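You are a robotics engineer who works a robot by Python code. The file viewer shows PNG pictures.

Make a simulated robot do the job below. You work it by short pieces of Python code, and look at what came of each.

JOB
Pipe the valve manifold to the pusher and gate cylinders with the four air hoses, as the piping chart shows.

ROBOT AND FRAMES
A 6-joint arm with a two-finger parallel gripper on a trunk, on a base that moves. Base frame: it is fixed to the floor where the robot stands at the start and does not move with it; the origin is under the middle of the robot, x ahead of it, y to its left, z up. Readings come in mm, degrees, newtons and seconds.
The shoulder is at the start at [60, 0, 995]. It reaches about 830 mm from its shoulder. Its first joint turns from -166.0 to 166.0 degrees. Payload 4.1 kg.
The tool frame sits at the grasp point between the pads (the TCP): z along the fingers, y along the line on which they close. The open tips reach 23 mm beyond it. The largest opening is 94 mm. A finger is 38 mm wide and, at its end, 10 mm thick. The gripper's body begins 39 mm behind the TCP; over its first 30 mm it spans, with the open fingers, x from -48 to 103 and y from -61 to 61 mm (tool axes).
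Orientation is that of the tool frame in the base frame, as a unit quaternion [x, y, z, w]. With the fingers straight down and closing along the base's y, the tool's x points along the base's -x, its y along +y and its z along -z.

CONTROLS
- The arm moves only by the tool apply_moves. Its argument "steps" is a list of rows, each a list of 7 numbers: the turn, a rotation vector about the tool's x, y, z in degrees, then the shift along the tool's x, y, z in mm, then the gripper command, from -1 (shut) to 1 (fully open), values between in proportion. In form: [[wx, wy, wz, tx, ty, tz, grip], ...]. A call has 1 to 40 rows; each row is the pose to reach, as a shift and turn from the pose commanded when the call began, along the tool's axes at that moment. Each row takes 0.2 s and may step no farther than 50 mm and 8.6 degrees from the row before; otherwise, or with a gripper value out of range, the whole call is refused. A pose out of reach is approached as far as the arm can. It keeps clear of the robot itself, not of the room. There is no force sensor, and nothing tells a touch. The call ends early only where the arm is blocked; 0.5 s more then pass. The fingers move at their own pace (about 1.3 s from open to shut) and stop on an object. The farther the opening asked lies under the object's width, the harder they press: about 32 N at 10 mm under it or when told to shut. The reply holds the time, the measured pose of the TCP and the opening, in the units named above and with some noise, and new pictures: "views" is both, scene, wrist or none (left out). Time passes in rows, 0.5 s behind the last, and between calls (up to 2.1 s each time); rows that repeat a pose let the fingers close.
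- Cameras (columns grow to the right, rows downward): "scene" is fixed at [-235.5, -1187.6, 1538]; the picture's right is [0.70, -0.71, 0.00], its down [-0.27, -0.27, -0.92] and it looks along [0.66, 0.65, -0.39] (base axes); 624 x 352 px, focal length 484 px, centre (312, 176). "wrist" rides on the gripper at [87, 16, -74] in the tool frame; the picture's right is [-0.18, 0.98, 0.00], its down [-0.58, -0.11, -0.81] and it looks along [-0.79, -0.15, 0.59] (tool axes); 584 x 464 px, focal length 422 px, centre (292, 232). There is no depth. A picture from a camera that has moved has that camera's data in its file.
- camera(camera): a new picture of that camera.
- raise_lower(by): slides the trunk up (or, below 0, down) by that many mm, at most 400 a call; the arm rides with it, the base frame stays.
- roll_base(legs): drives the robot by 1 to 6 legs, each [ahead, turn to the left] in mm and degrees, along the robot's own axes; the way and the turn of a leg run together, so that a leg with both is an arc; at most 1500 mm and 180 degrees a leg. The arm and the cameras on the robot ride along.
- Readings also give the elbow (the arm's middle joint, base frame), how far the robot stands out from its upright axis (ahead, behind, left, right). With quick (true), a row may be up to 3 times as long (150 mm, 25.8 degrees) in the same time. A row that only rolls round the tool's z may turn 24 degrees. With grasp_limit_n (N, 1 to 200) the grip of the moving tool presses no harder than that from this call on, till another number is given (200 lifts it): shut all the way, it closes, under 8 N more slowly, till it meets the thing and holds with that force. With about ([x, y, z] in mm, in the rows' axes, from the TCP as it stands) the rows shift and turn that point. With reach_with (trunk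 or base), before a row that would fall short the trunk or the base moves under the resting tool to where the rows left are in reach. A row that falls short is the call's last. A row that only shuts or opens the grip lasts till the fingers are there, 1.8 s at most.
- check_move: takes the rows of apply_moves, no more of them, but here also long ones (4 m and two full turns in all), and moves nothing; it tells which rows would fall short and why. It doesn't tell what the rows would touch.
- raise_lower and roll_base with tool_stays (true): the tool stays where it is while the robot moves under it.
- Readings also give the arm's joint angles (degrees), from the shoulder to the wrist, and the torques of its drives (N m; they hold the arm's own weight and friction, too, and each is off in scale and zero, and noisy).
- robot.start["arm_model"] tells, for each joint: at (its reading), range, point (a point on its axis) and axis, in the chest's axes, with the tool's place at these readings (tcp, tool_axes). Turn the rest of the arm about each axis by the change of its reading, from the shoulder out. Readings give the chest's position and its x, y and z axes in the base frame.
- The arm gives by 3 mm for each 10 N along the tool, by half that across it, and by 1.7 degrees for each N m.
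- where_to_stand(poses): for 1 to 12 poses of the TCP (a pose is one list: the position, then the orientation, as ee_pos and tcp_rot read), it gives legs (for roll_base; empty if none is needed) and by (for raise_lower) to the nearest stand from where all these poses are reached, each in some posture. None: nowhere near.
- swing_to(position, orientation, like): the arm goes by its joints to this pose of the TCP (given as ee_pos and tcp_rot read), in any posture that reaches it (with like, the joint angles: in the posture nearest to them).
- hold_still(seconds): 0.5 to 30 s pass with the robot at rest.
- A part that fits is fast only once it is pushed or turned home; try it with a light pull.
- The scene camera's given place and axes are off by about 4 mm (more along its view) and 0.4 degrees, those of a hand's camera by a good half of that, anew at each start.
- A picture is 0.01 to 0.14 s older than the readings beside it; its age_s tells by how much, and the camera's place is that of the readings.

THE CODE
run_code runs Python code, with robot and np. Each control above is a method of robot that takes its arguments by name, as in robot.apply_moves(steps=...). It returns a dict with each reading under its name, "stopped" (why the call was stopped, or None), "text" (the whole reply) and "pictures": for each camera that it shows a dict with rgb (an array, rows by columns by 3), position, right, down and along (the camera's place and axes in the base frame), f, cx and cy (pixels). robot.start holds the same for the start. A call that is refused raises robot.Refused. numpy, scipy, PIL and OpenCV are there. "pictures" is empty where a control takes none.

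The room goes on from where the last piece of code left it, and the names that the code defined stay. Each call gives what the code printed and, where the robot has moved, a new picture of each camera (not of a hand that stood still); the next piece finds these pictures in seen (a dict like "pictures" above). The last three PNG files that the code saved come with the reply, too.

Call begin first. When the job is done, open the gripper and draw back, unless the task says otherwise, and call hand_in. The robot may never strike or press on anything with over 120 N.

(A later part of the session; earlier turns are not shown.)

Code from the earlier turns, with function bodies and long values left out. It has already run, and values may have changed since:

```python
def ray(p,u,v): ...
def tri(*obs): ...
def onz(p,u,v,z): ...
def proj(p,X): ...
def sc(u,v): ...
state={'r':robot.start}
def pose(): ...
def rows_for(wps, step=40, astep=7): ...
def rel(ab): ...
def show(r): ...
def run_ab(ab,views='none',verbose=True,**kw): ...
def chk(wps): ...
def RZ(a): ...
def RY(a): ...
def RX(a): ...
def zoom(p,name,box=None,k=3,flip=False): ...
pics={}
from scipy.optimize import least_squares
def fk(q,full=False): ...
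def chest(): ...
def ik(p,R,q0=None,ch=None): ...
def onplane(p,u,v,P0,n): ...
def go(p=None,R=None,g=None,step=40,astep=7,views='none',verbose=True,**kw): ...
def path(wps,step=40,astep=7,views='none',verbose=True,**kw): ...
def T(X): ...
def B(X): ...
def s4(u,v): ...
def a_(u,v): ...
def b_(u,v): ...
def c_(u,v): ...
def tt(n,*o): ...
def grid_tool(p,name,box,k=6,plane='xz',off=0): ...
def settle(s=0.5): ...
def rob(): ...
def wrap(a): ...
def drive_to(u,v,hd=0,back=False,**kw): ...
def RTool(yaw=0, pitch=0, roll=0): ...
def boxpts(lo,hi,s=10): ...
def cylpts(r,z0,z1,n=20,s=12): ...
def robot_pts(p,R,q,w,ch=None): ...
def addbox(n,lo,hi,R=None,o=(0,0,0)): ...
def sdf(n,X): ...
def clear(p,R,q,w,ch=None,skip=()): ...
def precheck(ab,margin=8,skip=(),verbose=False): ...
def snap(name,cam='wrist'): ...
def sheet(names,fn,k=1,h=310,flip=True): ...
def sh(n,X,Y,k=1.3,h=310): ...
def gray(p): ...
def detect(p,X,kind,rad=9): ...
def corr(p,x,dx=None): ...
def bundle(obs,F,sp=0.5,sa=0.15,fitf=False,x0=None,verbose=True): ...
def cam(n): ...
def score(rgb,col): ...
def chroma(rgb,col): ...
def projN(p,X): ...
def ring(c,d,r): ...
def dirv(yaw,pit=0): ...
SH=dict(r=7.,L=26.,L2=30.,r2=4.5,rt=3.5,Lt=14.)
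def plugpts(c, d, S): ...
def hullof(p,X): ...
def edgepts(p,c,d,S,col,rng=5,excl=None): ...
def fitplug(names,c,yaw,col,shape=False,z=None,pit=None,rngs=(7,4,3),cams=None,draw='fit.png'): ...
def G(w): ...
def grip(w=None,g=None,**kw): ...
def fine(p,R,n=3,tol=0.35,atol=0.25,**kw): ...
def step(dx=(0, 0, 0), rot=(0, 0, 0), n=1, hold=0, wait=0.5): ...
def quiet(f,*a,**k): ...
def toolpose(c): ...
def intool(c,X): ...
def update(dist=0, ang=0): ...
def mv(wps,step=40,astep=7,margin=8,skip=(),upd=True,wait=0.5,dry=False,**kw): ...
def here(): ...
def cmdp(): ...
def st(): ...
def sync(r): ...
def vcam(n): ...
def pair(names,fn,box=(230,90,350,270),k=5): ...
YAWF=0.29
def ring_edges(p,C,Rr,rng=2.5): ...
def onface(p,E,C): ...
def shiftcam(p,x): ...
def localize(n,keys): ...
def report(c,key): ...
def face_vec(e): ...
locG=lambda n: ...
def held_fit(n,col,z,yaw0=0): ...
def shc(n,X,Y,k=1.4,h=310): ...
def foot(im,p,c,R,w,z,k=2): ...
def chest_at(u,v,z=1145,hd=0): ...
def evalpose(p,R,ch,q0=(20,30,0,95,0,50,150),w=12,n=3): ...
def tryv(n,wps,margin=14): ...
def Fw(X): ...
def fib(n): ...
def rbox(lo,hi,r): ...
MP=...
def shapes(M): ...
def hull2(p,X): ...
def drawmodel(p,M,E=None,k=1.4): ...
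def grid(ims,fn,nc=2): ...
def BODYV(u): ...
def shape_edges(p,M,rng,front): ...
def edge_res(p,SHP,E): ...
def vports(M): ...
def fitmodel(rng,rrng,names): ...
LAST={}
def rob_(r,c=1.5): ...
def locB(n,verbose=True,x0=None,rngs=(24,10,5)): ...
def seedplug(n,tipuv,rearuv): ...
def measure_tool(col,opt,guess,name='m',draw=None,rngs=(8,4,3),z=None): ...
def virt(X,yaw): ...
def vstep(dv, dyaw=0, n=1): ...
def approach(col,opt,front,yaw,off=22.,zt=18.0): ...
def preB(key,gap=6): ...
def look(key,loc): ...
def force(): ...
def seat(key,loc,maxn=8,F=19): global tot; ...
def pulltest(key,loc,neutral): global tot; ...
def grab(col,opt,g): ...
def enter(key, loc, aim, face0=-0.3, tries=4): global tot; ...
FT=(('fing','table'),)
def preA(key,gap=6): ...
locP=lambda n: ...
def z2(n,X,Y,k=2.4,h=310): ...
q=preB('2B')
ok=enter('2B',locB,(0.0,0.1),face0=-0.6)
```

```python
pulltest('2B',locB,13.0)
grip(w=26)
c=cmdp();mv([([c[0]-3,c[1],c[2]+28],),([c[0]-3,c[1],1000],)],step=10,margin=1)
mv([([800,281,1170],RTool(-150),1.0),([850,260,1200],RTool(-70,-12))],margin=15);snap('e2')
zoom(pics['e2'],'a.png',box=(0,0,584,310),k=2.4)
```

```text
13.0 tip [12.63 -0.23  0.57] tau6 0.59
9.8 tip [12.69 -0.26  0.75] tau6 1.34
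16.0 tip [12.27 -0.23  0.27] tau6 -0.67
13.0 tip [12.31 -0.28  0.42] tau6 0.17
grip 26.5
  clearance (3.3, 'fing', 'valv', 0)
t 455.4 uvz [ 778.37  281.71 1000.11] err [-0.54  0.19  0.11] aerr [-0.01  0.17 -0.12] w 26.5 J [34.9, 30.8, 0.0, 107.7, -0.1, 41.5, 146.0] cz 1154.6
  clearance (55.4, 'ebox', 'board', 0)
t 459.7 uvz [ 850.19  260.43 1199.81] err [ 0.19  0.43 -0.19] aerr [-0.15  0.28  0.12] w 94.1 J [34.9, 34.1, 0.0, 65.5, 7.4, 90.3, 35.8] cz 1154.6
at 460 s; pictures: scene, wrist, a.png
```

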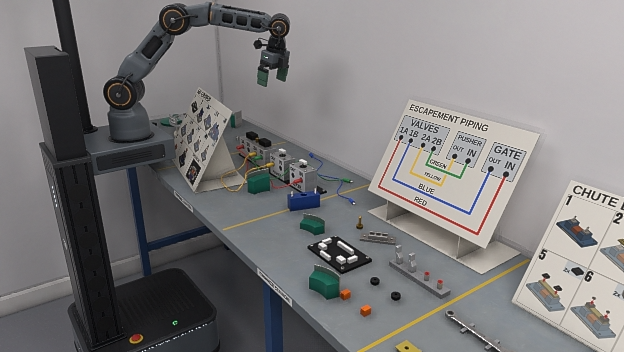

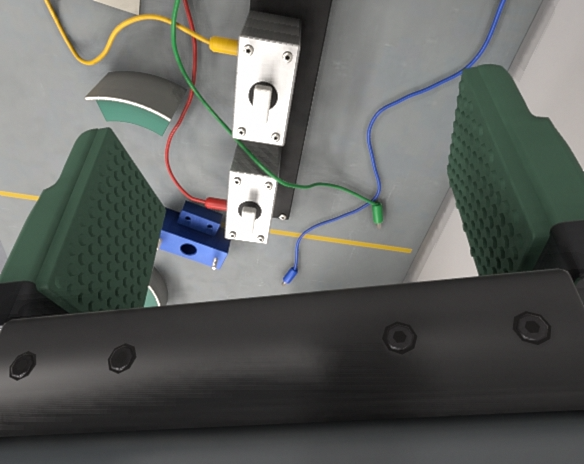

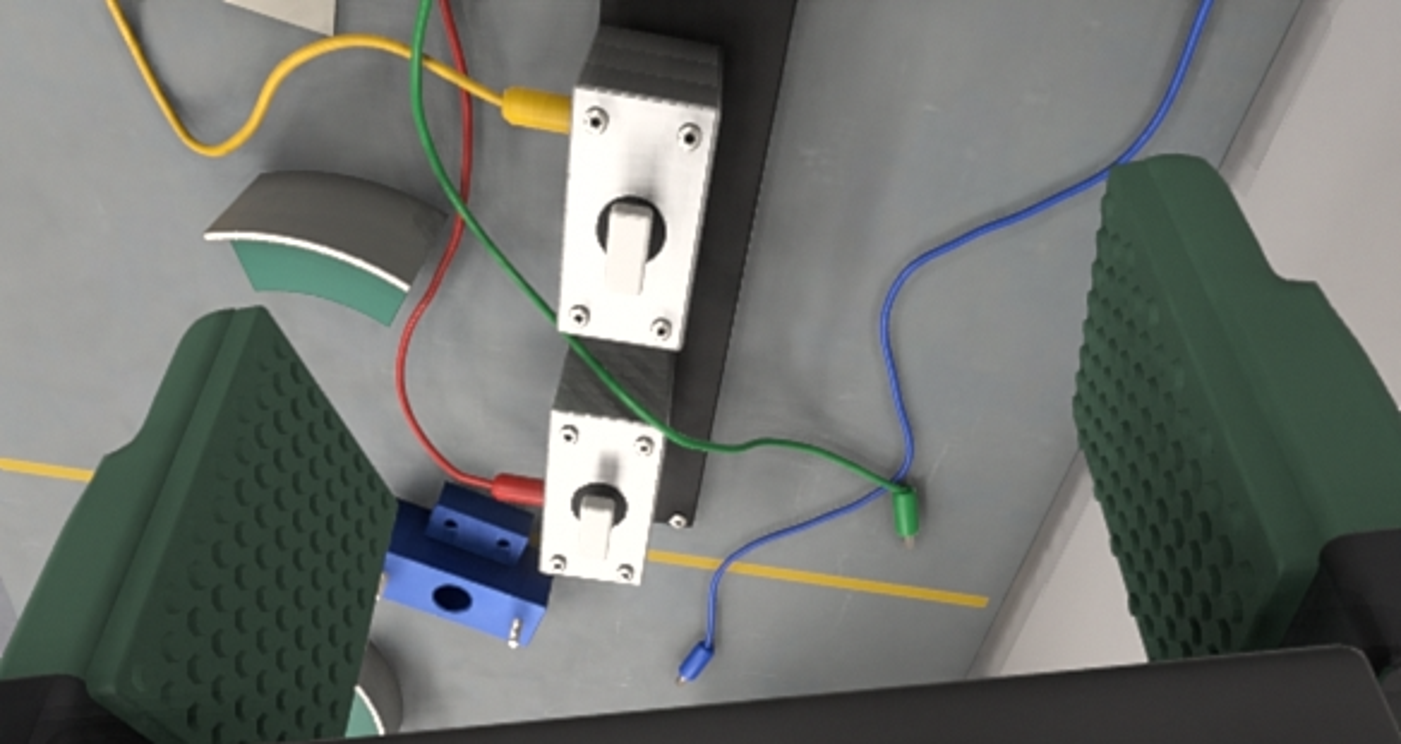

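```python
mv([([760,400,1260],RTool(-30)),([660,523,1290],RTool(0))],margin=15)
r=robot.roll_base(legs=[[-90,0]]);sync(r);print(r['stopped'],rob())
r=drive_to(262,100)
u0,v0,h0=rob();r=robot.roll_base(legs=[[float(350-u0),0]]);sync(r);print(r['stopped'],rob());settle();st();print(state['r']['trunk travel left (down, up)'])
```

```text
clearance (115.3, 'fing', 'board', 2)
t 462.8 uvz [ 660.69  524.05 1288.11] err [ 0.69  1.05 -1.89] aerr [0.12 0.1  0.04] w 94.1 J [1.5, -23.1, 0.0, 117.7, -0.1, 85.4, -0.4] cz 1154.6
None (np.float64(256.97071005125224), np.float64(521.5565397689451), 1.0999999999999996)
[[0, -90.41647741003258], [421.58653913444005, 0], [0, 89.31647741003258]]
None (np.float64(265.0476514888305), np.float64(117.47613562019907), -3.0)
None (np.float64(347.66125945791185), np.float64(114.94793896429141), -3.1999999999999993)
t 476.2 uvz [ 658.15   89.76 1288.31] err [0. 0. 0.] aerr [0. 0. 0.] w 94.1 J [1.5, -23.1, 0.0, 117.7, -0.1, 85.3, -0.3] cz 1154.1
[-584.0, 6.0]
at 476 s; pictures: scene, wrist
```

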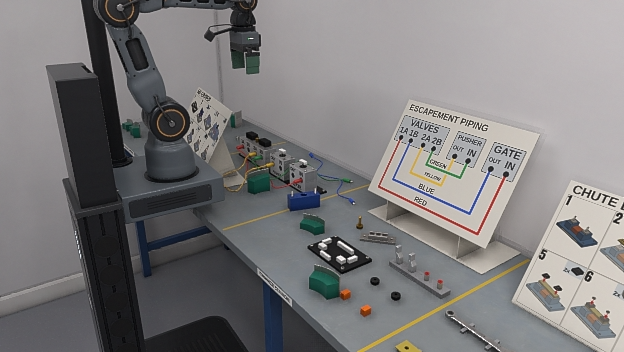

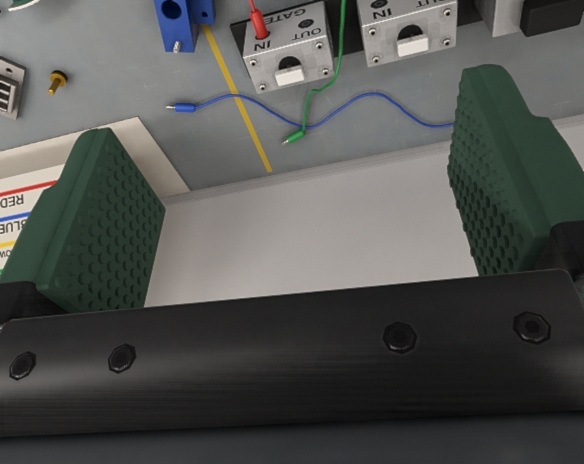

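```python
snap('e3');print('chart base',T(onz(cam('e3'),138,118,853)),T(onz(cam('e3'),190,193,853)))
c,yw=seedplug('e3',(282,144),(303,133));print(c,yw,seedplug('e3',(166,107),(195,108)))
mv([([880,60,1150],RTool(-40),G(40)),([950,20,1010],RTool(-65))],margin=15);snap('g2')
mv([([c[0]-8,c[1]+20,945],RTool(yw))],margin=15,step=25);snap('g3')
sheet(['g2','g3'],'s.png',1.4,flip=False)
```

```text
chart base [ 899.98 -211.56  853.  ] [1071.53 -211.76  853.  ]
[996.15  -7.68 858.  ] -71.08362842917904 (array([ 893.95, -147.03,  858.  ]), np.float64(-107.58921337301148))
  clearance (51.2, 'fing', 'wall', 11)
t 479.6 uvz [ 948.81   15.61 1012.01] err [-1.19 -4.39  2.01] aerr [-0.05 -0.25 -0.03] w 40.1 J [6.6, 45.8, 0.0, 78.2, -0.2, 55.9, 55.4] cz 1154.1
  clearance (20.0, 'body', 'wall', 3)
t 481.3 uvz [987.72  12.99 945.41] err [-0.43  0.67  0.41] aerr [-0.1   0.24  0.  ] w 40.1 J [6.4, 60.0, 0.0, 63.9, 0.3, 56.1, 61.3] cz 1154.1
at 481 s; pictures: scene, wrist, s.png
```

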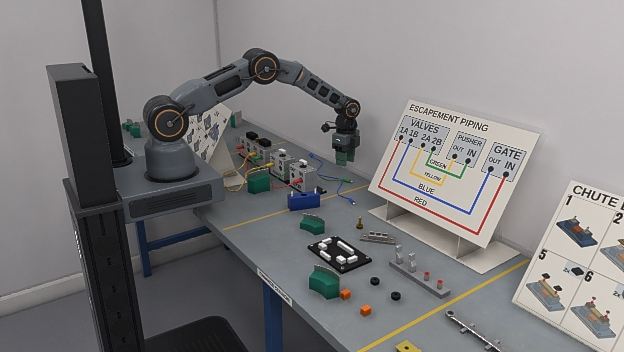

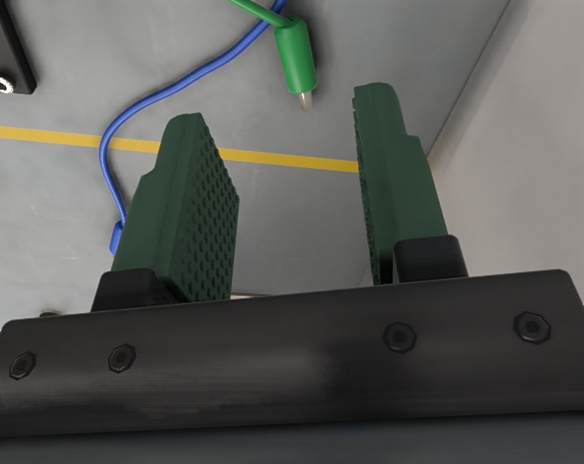

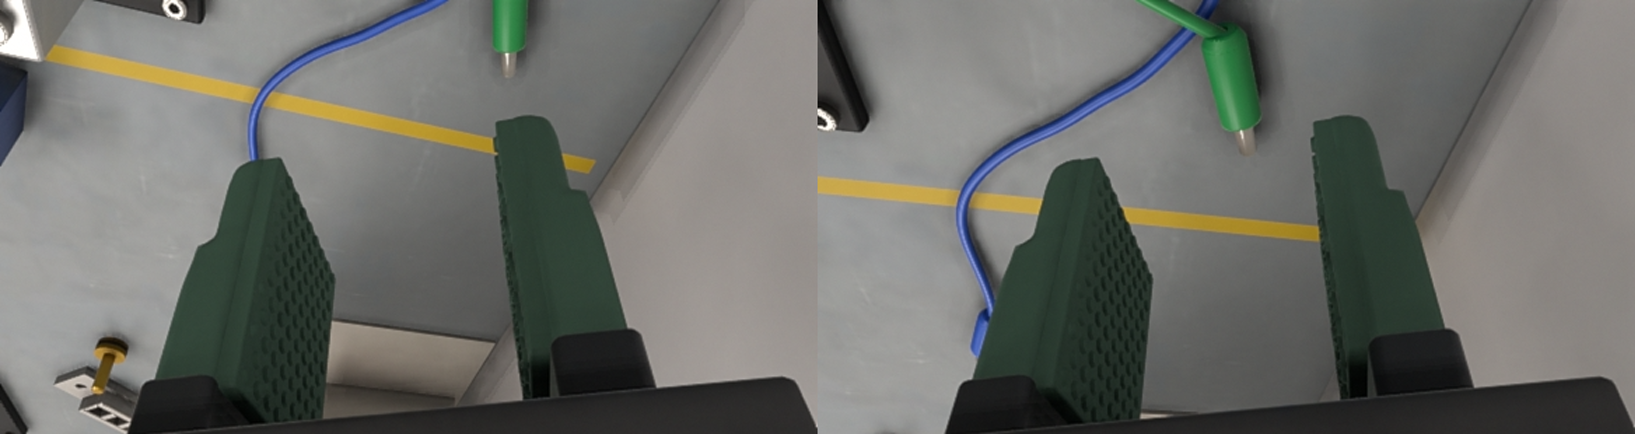

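```python
x=fitplug(['g3'],c,yw,'green',z=857.8,pit=0,rngs=(10,5,3),draw='a.png')
d=dirv(x[3]);l=dirv(x[3]+90)
for X,Y in [(1210,10),(1185,42),(1160,62),(1130,85),(1100,102),(1050,130)]:
    P_=T(onz(*(cam('g3'),(X-817.6)/1.4,Y/1.4),854));print(P_,'along',round((P_-x[:3])@d,1),'left',round((P_-x[:3])@l,1))
```

```text
green front [997.65  -6.2  857.8 ] yaw,pitch [-69.75  -0.  ] shape [ 6.26 24.45 27.8   4.6 ] n 124 med 0.19
[984.51  23.11 854.  ] along -32.1 left -2.2
[978.58  13.42 854.  ] along -25.0 left -11.1
[971.91   6.55 854.  ] along -20.9 left -19.7
[963.39  -1.9  854.  ] along -15.9 left -30.7
[954.34  -8.85 854.  ] along -12.5 left -41.5
[938.21 -21.11 854.  ] along -6.6 left -60.9
at 481 s; pictures: a.png
```

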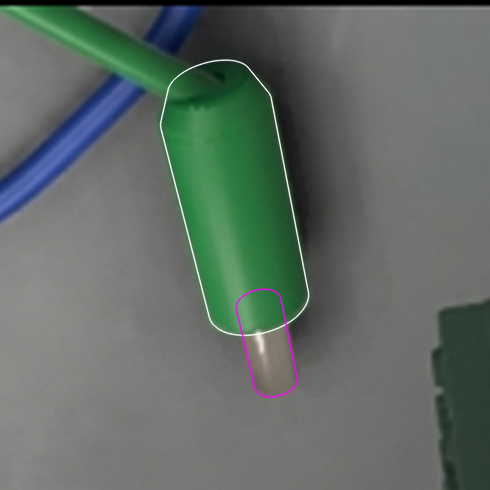

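```python
grip(w=23)
pg=x[:3]+d*4
mv([([pg[0]-2,pg[1],905],RTool(x[3]))],margin=7,step=15)
g=approach('green','A',x[:3],x[3],off=-4,zt=18.6)
grip(g=-1)
c=cmdp();mv([([c[0]-8,c[1],920],)],step=10,margin=6,skip=FT)
zoom(snap('h1'),'a.png',k=1.5)
```

```text
grip 23.2
  clearance (10.9, 'body', 'wall', 3)
t 484.2 uvz [996.5   -8.27 904.31] err [-0.53  1.68 -0.69] aerr [-0.1   0.24  0.45] w 23.2 J [8.3, 67.2, 0.0, 57.4, 0.3, 55.4, 58.4] cz 1154.1
  plug in hand [ -5.58  -2.19 -33.77   0.29] TCP [1000.22  -11.35  890.61] [1000.51  -10.52  890.19] tau [-1.49, -24.16, 0.4, -6.41, 0.07, 0.08, -0.01]
  plug in hand [ -3.48   0.46 -21.39  -0.15] TCP [998.87  -9.57 878.91] [998.7  -10.66 877.39] tau [-1.48, -23.78, 0.37, -6.5, 0.07, 0.12, -0.01]
  plug in hand [ -3.7   -0.98 -19.33  -0.22] TCP [999.6   -9.64 875.71] [998.74  -9.49 876.72] tau [-1.5, -24.18, 0.38, -6.34, 0.08, 0.08, -0.02]
grip 11.2
  clearance (10.5, 'body', 'wall', 0)
t 491.2 uvz [990.72 -10.55 918.51] err [-0.36  0.27 -1.49] aerr [-0.06  0.01 -0.11] w 11.2 J [8.6, 64.2, 0.0, 60.7, 0.3, 55.1, 57.1] cz 1154.1
at 491 s; pictures: scene, wrist, fit.png, a.png
```

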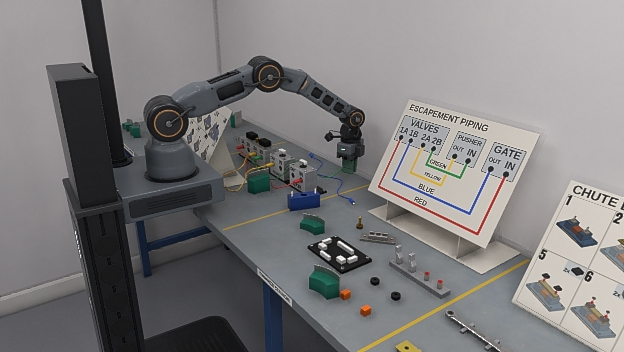

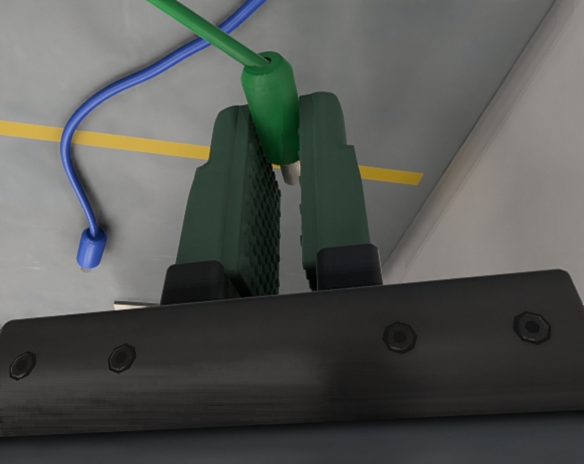

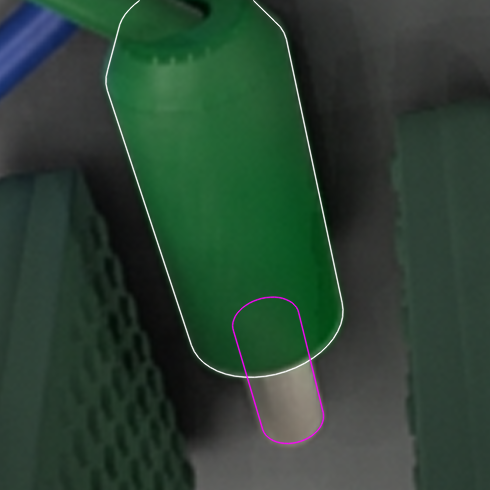

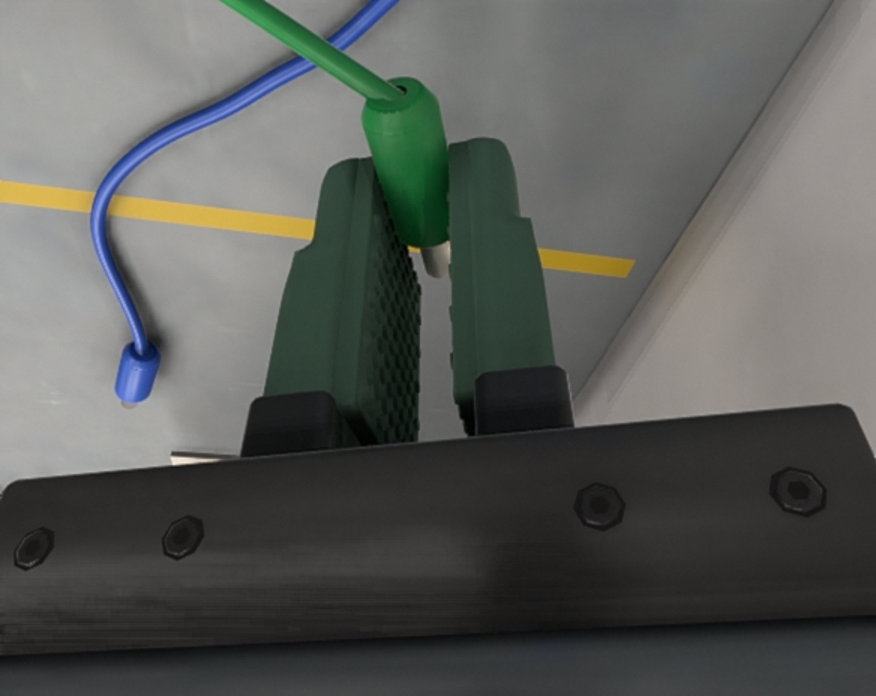

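```python
mv([([950,15,1080],),([850,80,1200],RTool(-80)),([720,90,1220],RTool(-95))],step=20,astep=5,margin=12)
zoom(snap('sc','scene'),'a.png',box=(200,60,380,240),k=5)
mv([([640,30,1140],RTool(-100)),([625,-60,1000],RTool(-100)),([622,-80,900],)],step=18,astep=5,margin=12)
zoom(snap('sc','scene'),'b.png',box=(200,80,380,260),k=5)
```

```text
clearance (21.5, 'body', 'wall', 0)
t 497.4 uvz [ 721.87   92.1  1219.31] err [ 1.87  2.1  -0.69] aerr [ 0.18  0.14 -0.13] w 11.2 J [0.1, -9.8, 0.0, 118.3, 0.1, 71.6, 91.5] cz 1154.1
  clearance (24.8, 'fing', 'table', 23)
t 503.1 uvz [621.57 -81.56 898.01] err [-0.43 -1.56 -1.99] aerr [-0.09 -0.07 -0.2 ] w 11.2 J [38.6, 31.6, 0.0, 138.8, -0.1, 9.6, 58.1] cz 1154.1
at 503 s; pictures: scene, wrist, a.png, b.png
```

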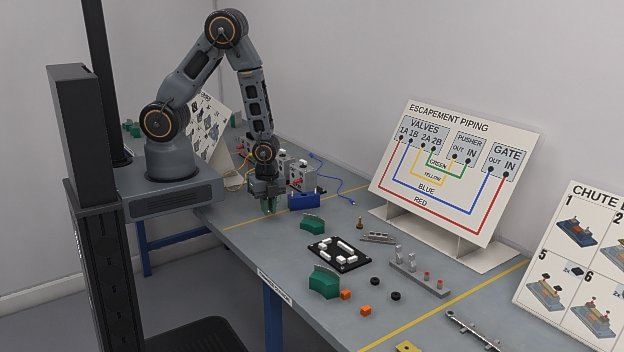

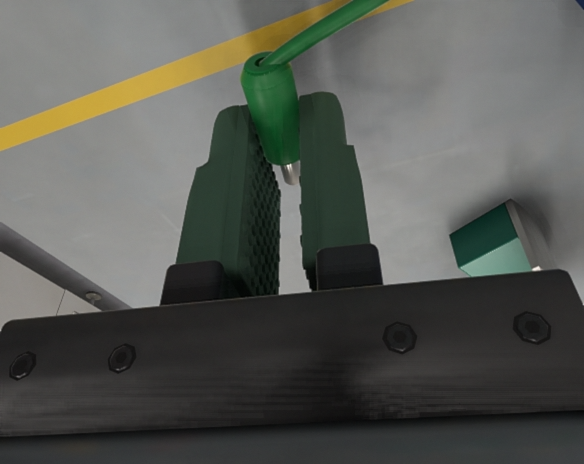

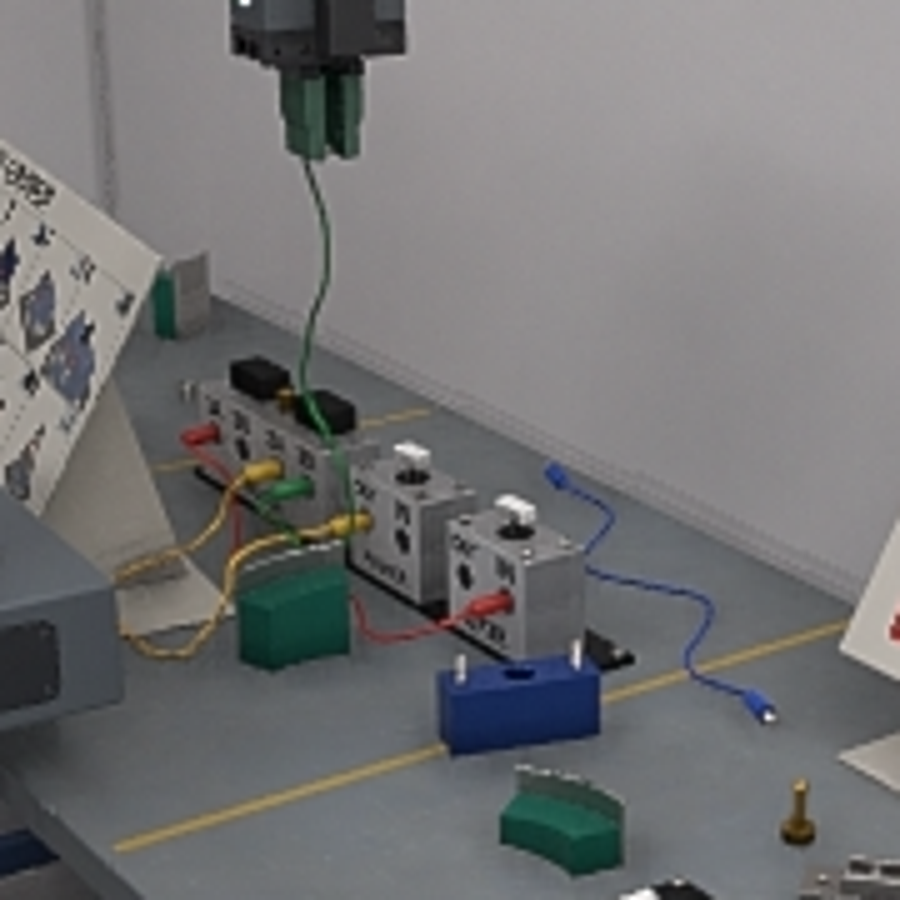

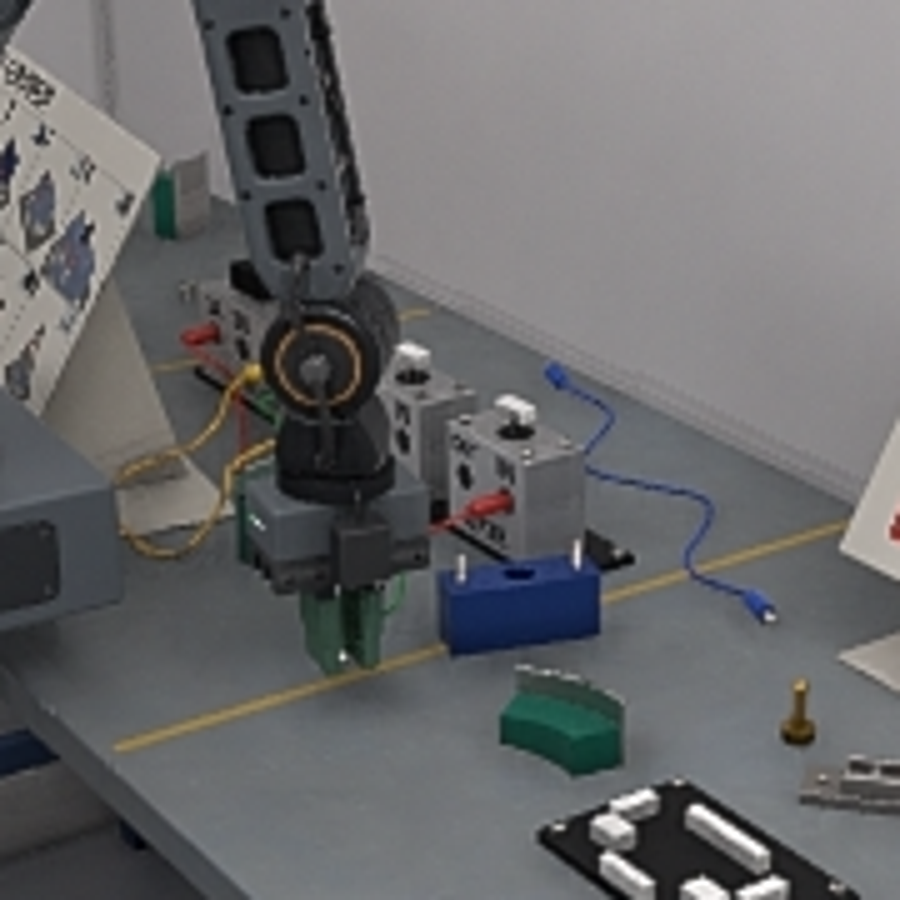

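```python
addbox('gblk4',[655,-235,852],[725,-165,905])
rear=np.array([636,-62,0]);yw=-145
p_=rear+dirv(yw)*31.6
mv([([p_[0],p_[1],892],RTool(yw))],step=10,astep=5,margin=10);snap('t1')
mv([([p_[0],p_[1],878],)],step=5,margin=10,skip=FT);print(state['r']['joint torques']);snap('t2')
grip(w=30);snap('t3')
mv([([p_[0],p_[1],915],)],step=10,margin=10,skip=FT);snap('t4')
sheet(['t1','t2','t3','t4'],'s.png',1.2,flip=False)
```

```text
clearance (16.8, 'fing', 'table', 9)
t 505.8 uvz [611.   -78.82 893.81] err [0.89 1.3  1.81] aerr [-0.02  0.11 -0.36] w 11.2 J [40.0, 32.0, 0.0, 140.4, 0.4, 7.6, 101.1] cz 1154.1
  clearance (24.5, 'cam', 'bpin', 2)
t 507.4 uvz [608.56 -81.   877.81] err [-1.56 -0.87 -0.19] aerr [-0.04  0.19  0.33] w 11.2 J [40.4, 35.5, 0.0, 139.4, 0.6, 5.0, 101.0] cz 1154.1
[-1.55, -13.45, 0.34, -1.52, 0.05, 0.09, 0.0]
grip 30.3
  clearance (33.6, 'cam', 'bpin', 0)
t 510.7 uvz [609.35 -79.23 916.21] err [-0.77  0.9   1.21] aerr [-0.03  0.14  0.25] w 30.3 J [40.3, 27.0, 0.0, 141.5, 0.3, 11.5, 101.4] cz 1154.1
at 511 s; pictures: scene, wrist, s.png
```

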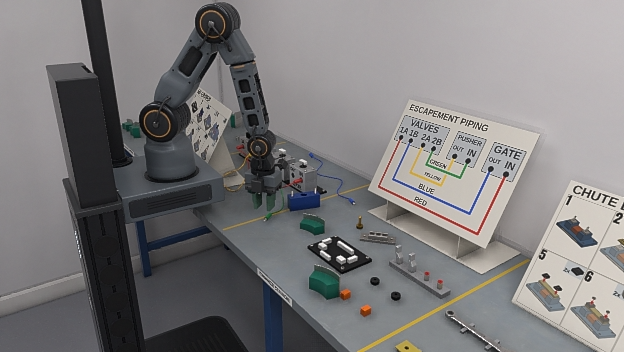

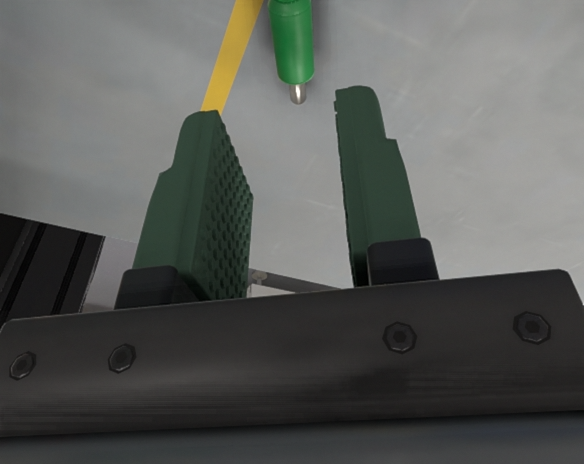

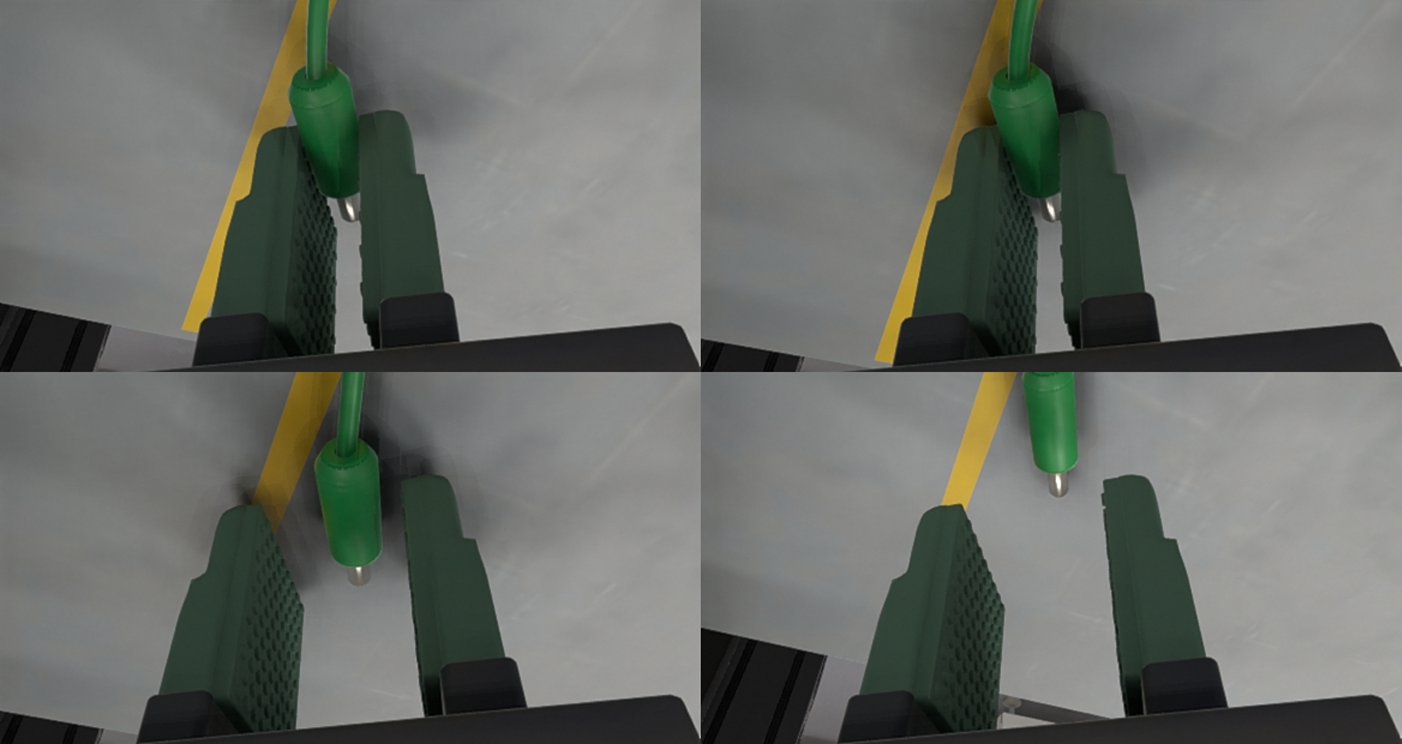

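```python
c,yw=seedplug('t3',((358)/1.2,(585-372)/1.2),(350/1.2,(450-372)/1.2));print(c,yw)
pg=c-dirv(yw)*22
mv([([pg[0],pg[1],905],RTool(yw))],step=10,margin=10);snap('t5')
x=fitplug(['t3','t5'],c,yw,'green',rngs=(10,5,3),draw='a.png')
x=fitplug(['t5'],x[:3],x[3],'green',z=857.8,pit=0,rngs=(6,3),draw=None)
pg=x[:3]-dirv(x[3])*22;mv([([pg[0],pg[1],876],RTool(x[3]))],margin=8,skip=FT,dry=True)
g=approach('green','A',x[:3],x[3],off=22,zt=18.2)
```

```text
[613.71 -80.66 858.  ] -152.97216353355395
  clearance (29.8, 'fing', 'table', 2)
t 512.2 uvz [632.76 -71.07 904.31] err [-0.55 -0.4  -0.69] aerr [-0.08 -0.24 -0.17] w 30.3 J [35.5, 30.5, 0.0, 138.6, -1.0, 10.9, 115.1] cz 1154.1
green front [616.28 -79.35 859.05] yaw,pitch [-151.46  -11.57] shape [ 6.14 24.45 27.8   4.6 ] n 277 med 0.18
green front [612.92 -80.82 857.8 ] yaw,pitch [-149.78   -0.  ] shape [ 6.26 24.45 27.8   4.6 ] n 110 med 0.25
  clearance (21.8, 'cam', 'bpin', 0)
  plug in hand [ 28.02  -0.62 -37.62   0.04] TCP [634.02 -68.5  891.01] [633.46 -68.13 891.13] tau [-1.46, -13.21, 0.35, -2.06, 0.07, 0.09, -0.02]
  plug in hand [ 21.6    0.15 -22.27   0.03] TCP [627.56 -71.   876.61] [626.4  -72.09 876.17] tau [-1.56, -13.71, 0.37, -1.74, 0.04, 0.08, 0.01]
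  plug in hand [ 22.49  -0.74 -20.27   0.13] TCP [629.   -73.28 872.51] [627.45 -72.36 873.57] tau [-1.7, -12.09, 0.34, -1.48, 0.15, -0.06, -0.03]
at 516 s; pictures: scene, wrist, a.png, fit.png
```

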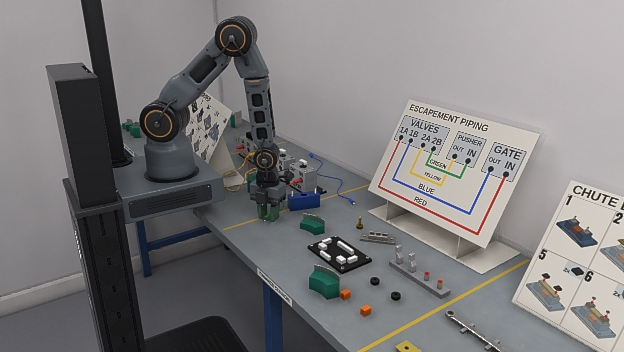

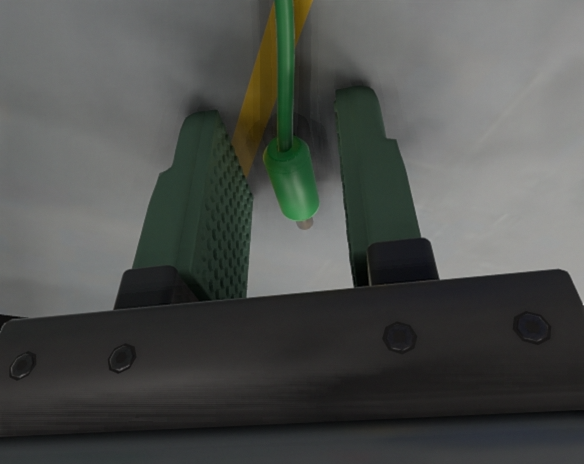

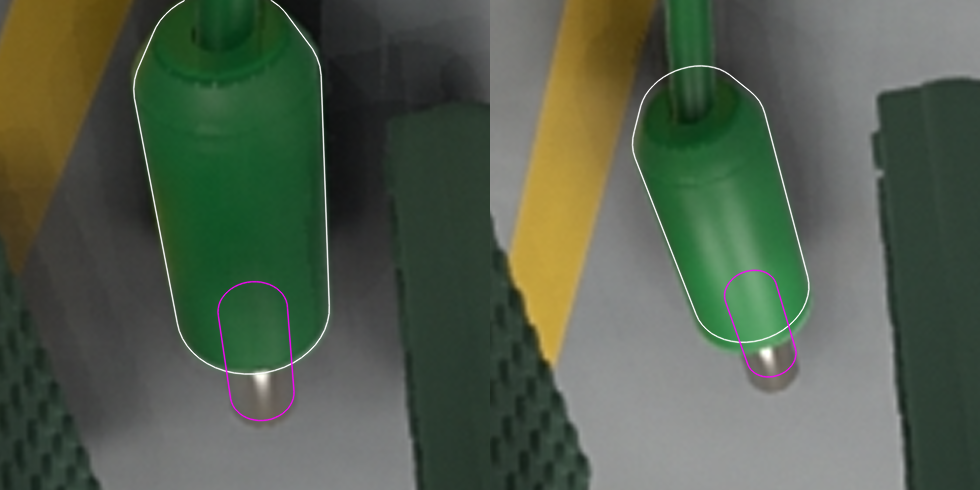

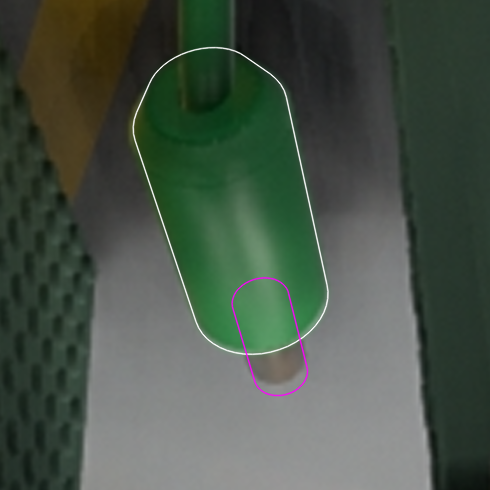

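```python
step((0,0,8),n=2);sync(state['r'])
c=cmdp();mv([([c[0],c[1],940],)],step=15,margin=4)
mv([([650,30,1040],RTool(-100),1.0),([655,0,1020],RTool(-70))],margin=12);snap('t6')
mv([([650,-10,1060],RTool(0)),([660,-40,1100],RTool(70))],margin=12);snap('t7')
sheet(['t6','t7'],'s.png',1.4,flip=True)
zoom(snap('sc','scene'),'b.png',box=(220,130,340,240),k=8)
```

```text
clearance (16.4, 'fing', 'table', 0)
t 519.1 uvz [627.04 -70.39 938.01] err [ 0.63  2.66 -1.99] aerr [-0.  0.  0.] w 30.3 J [36.3, 22.7, 0.0, 140.9, -0.7, 16.5, 111.0] cz 1154.1
  clearance (44.4, 'fing', 'bpin', 1)
t 522.5 uvz [ 656.1    -0.49 1020.71] err [ 1.1  -0.49  0.71] aerr [-0.01  0.16 -0.06] w 93.9 J [20.6, 4.4, 0.0, 143.2, -0.1, 32.4, 46.2] cz 1154.1
  clearance (86.4, 'cam', 'board', 0)
t 527.6 uvz [ 660.85  -40.19 1101.91] err [ 0.85 -0.19  1.91] aerr [ 0.    0.   -0.15] w 93.9 J [27.3, -4.2, 0.0, 134.5, -0.1, 49.5, -100.5] cz 1154.1
at 528 s; pictures: scene, wrist, s.png, b.png
```

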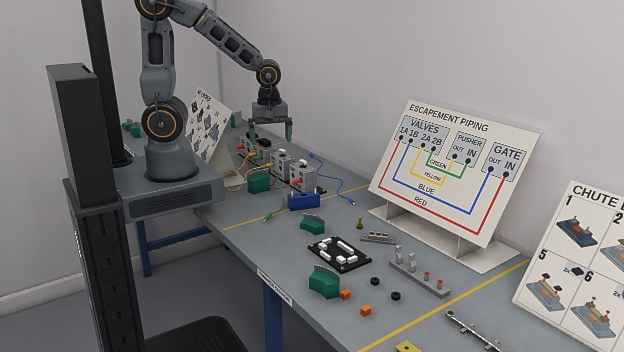

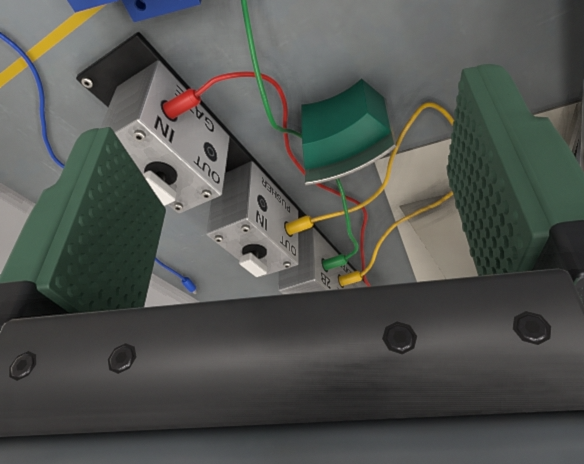

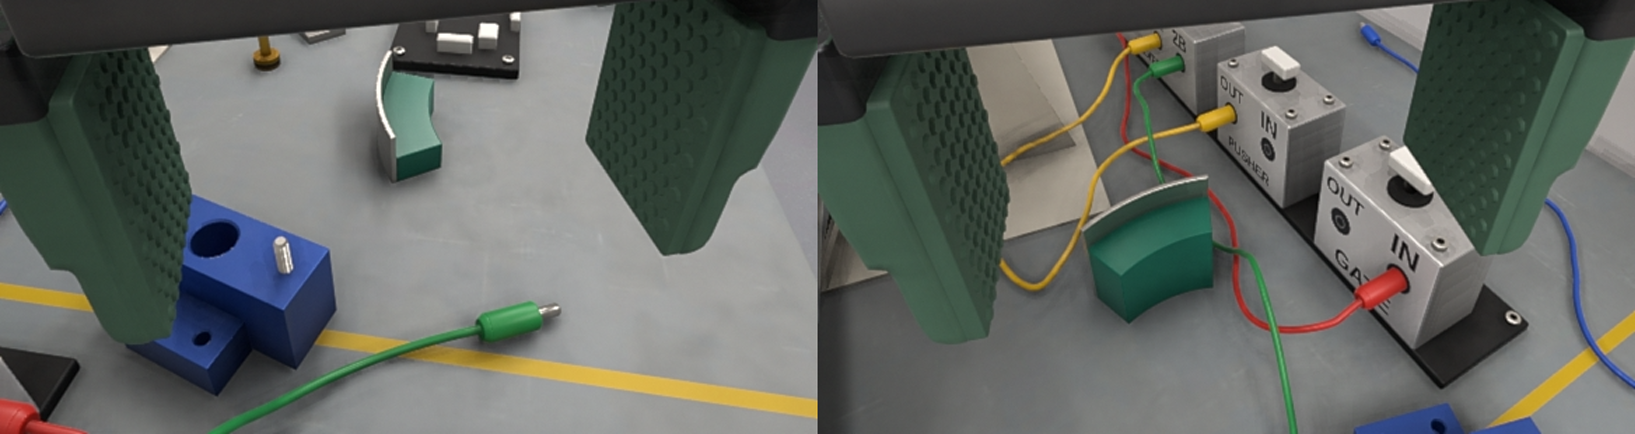

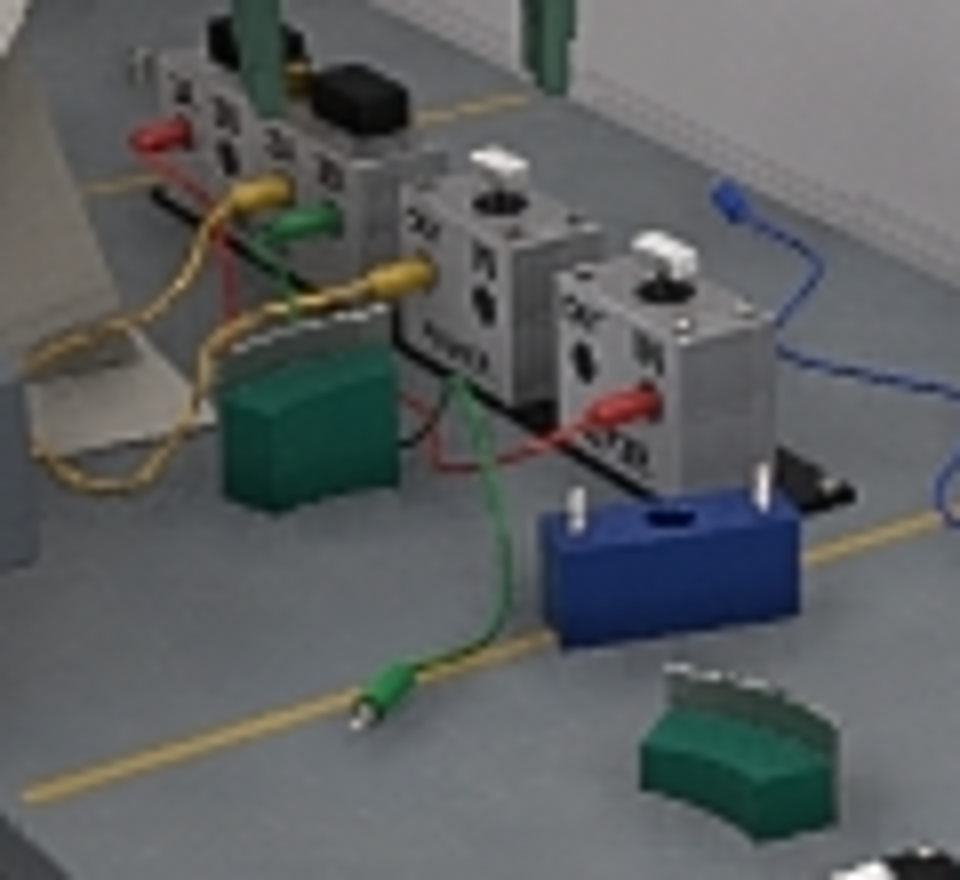

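```python
def fit2(names,x0,col,rngs=(8,4,3),draw='fit.png'):
    cs=[cam(n) for n in names];x=np.r_[x0[:5],np.zeros(3*len(cs))]
    sc=lambda x,i:shiftcam(cs[i],np.r_[x[5+3*i:8+3*i],0,0,0])
    for rng in rngs:
        E=[edgepts(sc(x,i),x[:3],dirv(x[3],x[4]),SH,col,rng) for i in range(len(cs))]
        def f(x):
            r=[]
            for i,e in enumerate(E):
                _,eq=hullof(sc(x,i),plugpts(x[:3],dirv(x[3],x[4]),SH));r.append(rob_((e@eq[:,:2].T+eq[:,2]).max(1)/0.8,1.0))
            return np.r_[np.concatenate(r),x[5:]/0.9]
        s=least_squares(f,x);x=s.x
    sd=np.sqrt(np.diag(np.linalg.inv(s.jac.T@s.jac)))
    print(x[:5],'sd',sd[:5],'offs',x[5:],[len(e) for e in E])
    quiet(fitplug,names,x[:3],x[3],col,pit=x[4],rngs=(3,),cams=[sc(x,i) for i in range(len(cs))],draw=draw)
    return x
c,yw=seedplug('t6',shc('t6',560,310)[1:],shc('t6',477,329)[1:]);print(c,yw)
xs=fitplug(['t6'],c,yw,'green',z=858,pit=-12,draw=None)
xg=fit2(['m','t6'],np.r_[612.5,-81,858,-150,-12],'green',rngs=(12,8,4,3))
```

```text
[612.63 -81.54 858.  ] -156.70832318285952
green front [613.47 -81.75 858.  ] yaw,pitch [-147.06  -12.  ] shape [ 6.26 24.45 27.8   4.6 ] n 78 med 0.2
[ 613.22  -81.45  857.76 -150.94   -7.09] sd [0.66 0.72 0.8  0.17 0.42] offs [-0.46 -0.82 -0.38  0.46  0.82  0.38] [141, 78]
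at 528 s; pictures: fit.png
```

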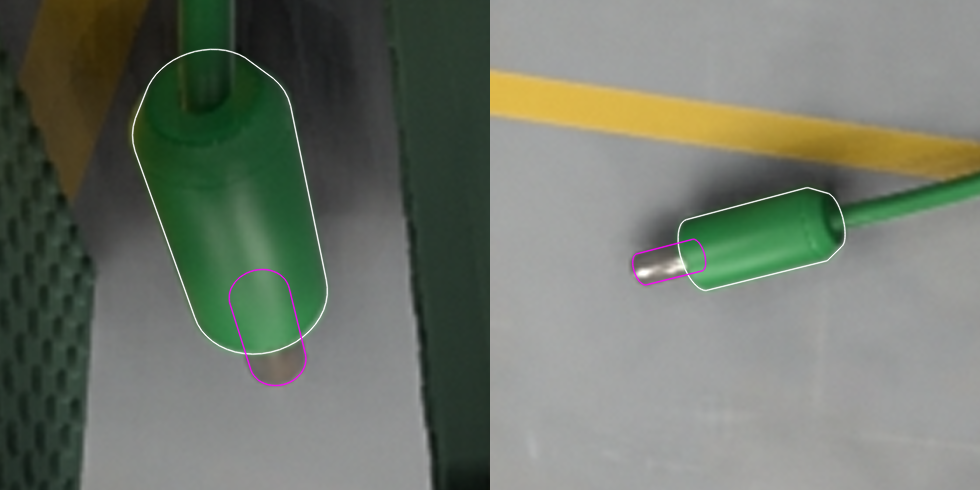

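```python
PIT=[-7.1]
def measure_tool(col,opt,guess,name='m',draw=None,rngs=(8,4,3),z=None,pit='set'):
    snap(name)
    x=quiet(fitplug,[name],guess[:3],guess[3],col,pit=PIT[0] if pit=='set' else pit,z=z,rngs=rngs,cams=[vcam(name)],draw=draw);return x[:4] if pit=='set' else x[:5]
pg=xg[:3]-dirv(xg[3])*22
mv([([650,-30,1060],RTool(0)),([645,-45,1020],RTool(-90),G(30)),([pg[0],pg[1],960],RTool(xg[3])),([pg[0],pg[1],905],)],margin=12)
g=approach('green','A',xg[:3],xg[3],off=22.3,zt=18.2)
print('free pitch',measure_tool('green','A',g,rngs=(4,3),pit=None,draw='a.png'))
```

```text
clearance (29.8, 'fing', 'table', 34)
t 535.9 uvz [631.42 -70.4  904.31] err [-1.03  0.37 -0.69] aerr [ 0.13 -0.09  0.02] w 30.5 J [36.0, 30.3, 0.0, 139.0, -0.6, 10.9, 112.4] cz 1154.1
  plug in hand [ 23.01  -0.16 -30.5    0.02] TCP [633.77 -69.36 887.81] [634.37 -69.9  888.17] tau [-1.47, -13.47, 0.41, -1.94, 0.06, 0.08, -0.01]
  plug in hand [ 22.92  -0.34 -22.41  -0.02] TCP [633.56 -70.41 880.81] [633.85 -70.39 880.69] tau [-1.44, -13.8, 0.41, -1.72, 0.06, 0.07, -0.01]
  plug in hand [ 22.58   0.18 -17.92  -0.05] TCP [634.27 -68.76 875.11] [634.01 -70.23 877.47] tau [-1.53, -13.49, 0.37, -1.73, 0.06, 0.06, -0.02]
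free pitch [ 22.47   0.2  -17.87  -0.05  -7.45]
at 539 s; pictures: scene, wrist, fit.png, a.png
```

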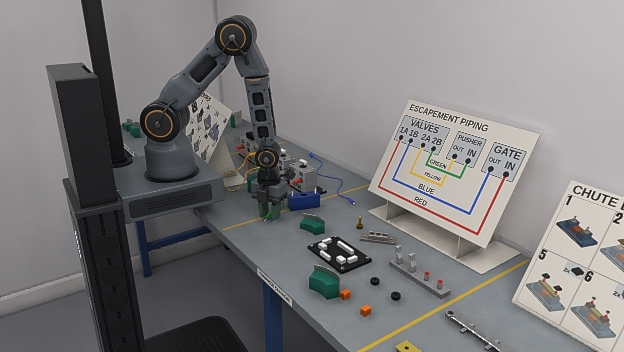

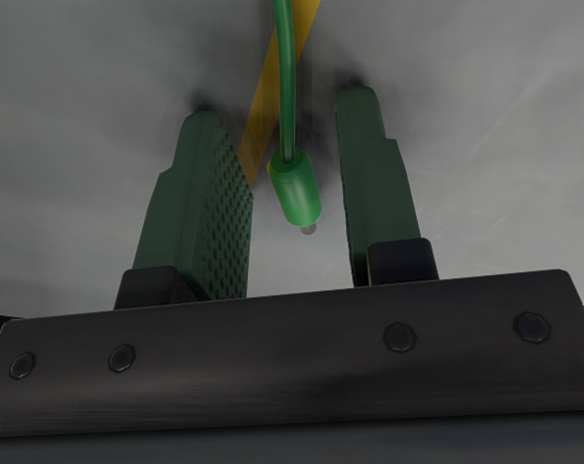

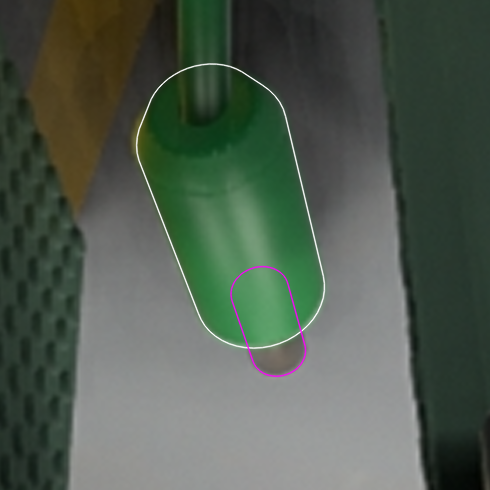

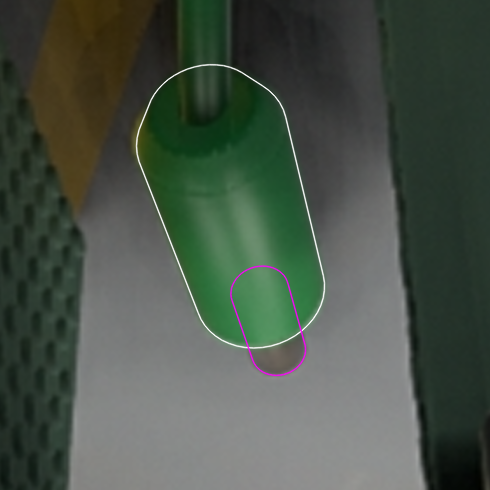

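```python
PIT[0]=-7.3
g2=grab('green','A',g)
mv([([650,-30,1020],RTool(-130)),([700,50,1150],RTool(-80)),([730,110,1250],RTool(-20))],step=20,astep=5,margin=12)
zoom(snap('sc','scene'),'a.png',box=(200,50,380,230),k=5)
mv([([700,130,1200],RTool(0)),([700,130,1060],)],step=18,astep=5,margin=12)
zoom(snap('sc','scene'),'b.png',box=(200,70,380,250),k=5)
```

```text
grip 11.4
closed [ 22.47   0.05 -17.92   0.6 ] [ 24.82  -0.42 -19.72   0.33]
  clearance (10.3, 'fing', 'table', 0)
t 542.5 uvz [633.7  -71.2  913.81] err [ 0.52 -1.65 -1.19] aerr [ 0.01 -0.01 -0.  ] w 11.4 J [35.4, 28.3, 0.0, 139.2, -0.5, 12.6, 112.9] cz 1154.1
lifted [ 22.55   0.04 -17.92  -1.13] [ 22.6    0.03 -17.98  -1.12]
  clearance (47.2, 'fing', 'bblk', 0)
t 549.4 uvz [ 730.66  111.81 1249.51] err [ 0.66  1.81 -0.49] aerr [ 0.3 -0.2  0.2] w 11.4 J [-3.7, -9.2, 0.0, 112.5, -0.3, 76.6, 20.7] cz 1154.1
  clearance (19.9, 'body', 'board', 11)
t 553.0 uvz [ 700.23  133.57 1059.71] err [ 0.23  3.57 -0.29] aerr [0.12 0.1  0.04] w 11.4 J [-7.9, 1.3, 0.0, 137.5, -0.1, 41.2, 4.8] cz 1154.1
at 553 s; pictures: scene, wrist, c.png, a.png, b.png
```

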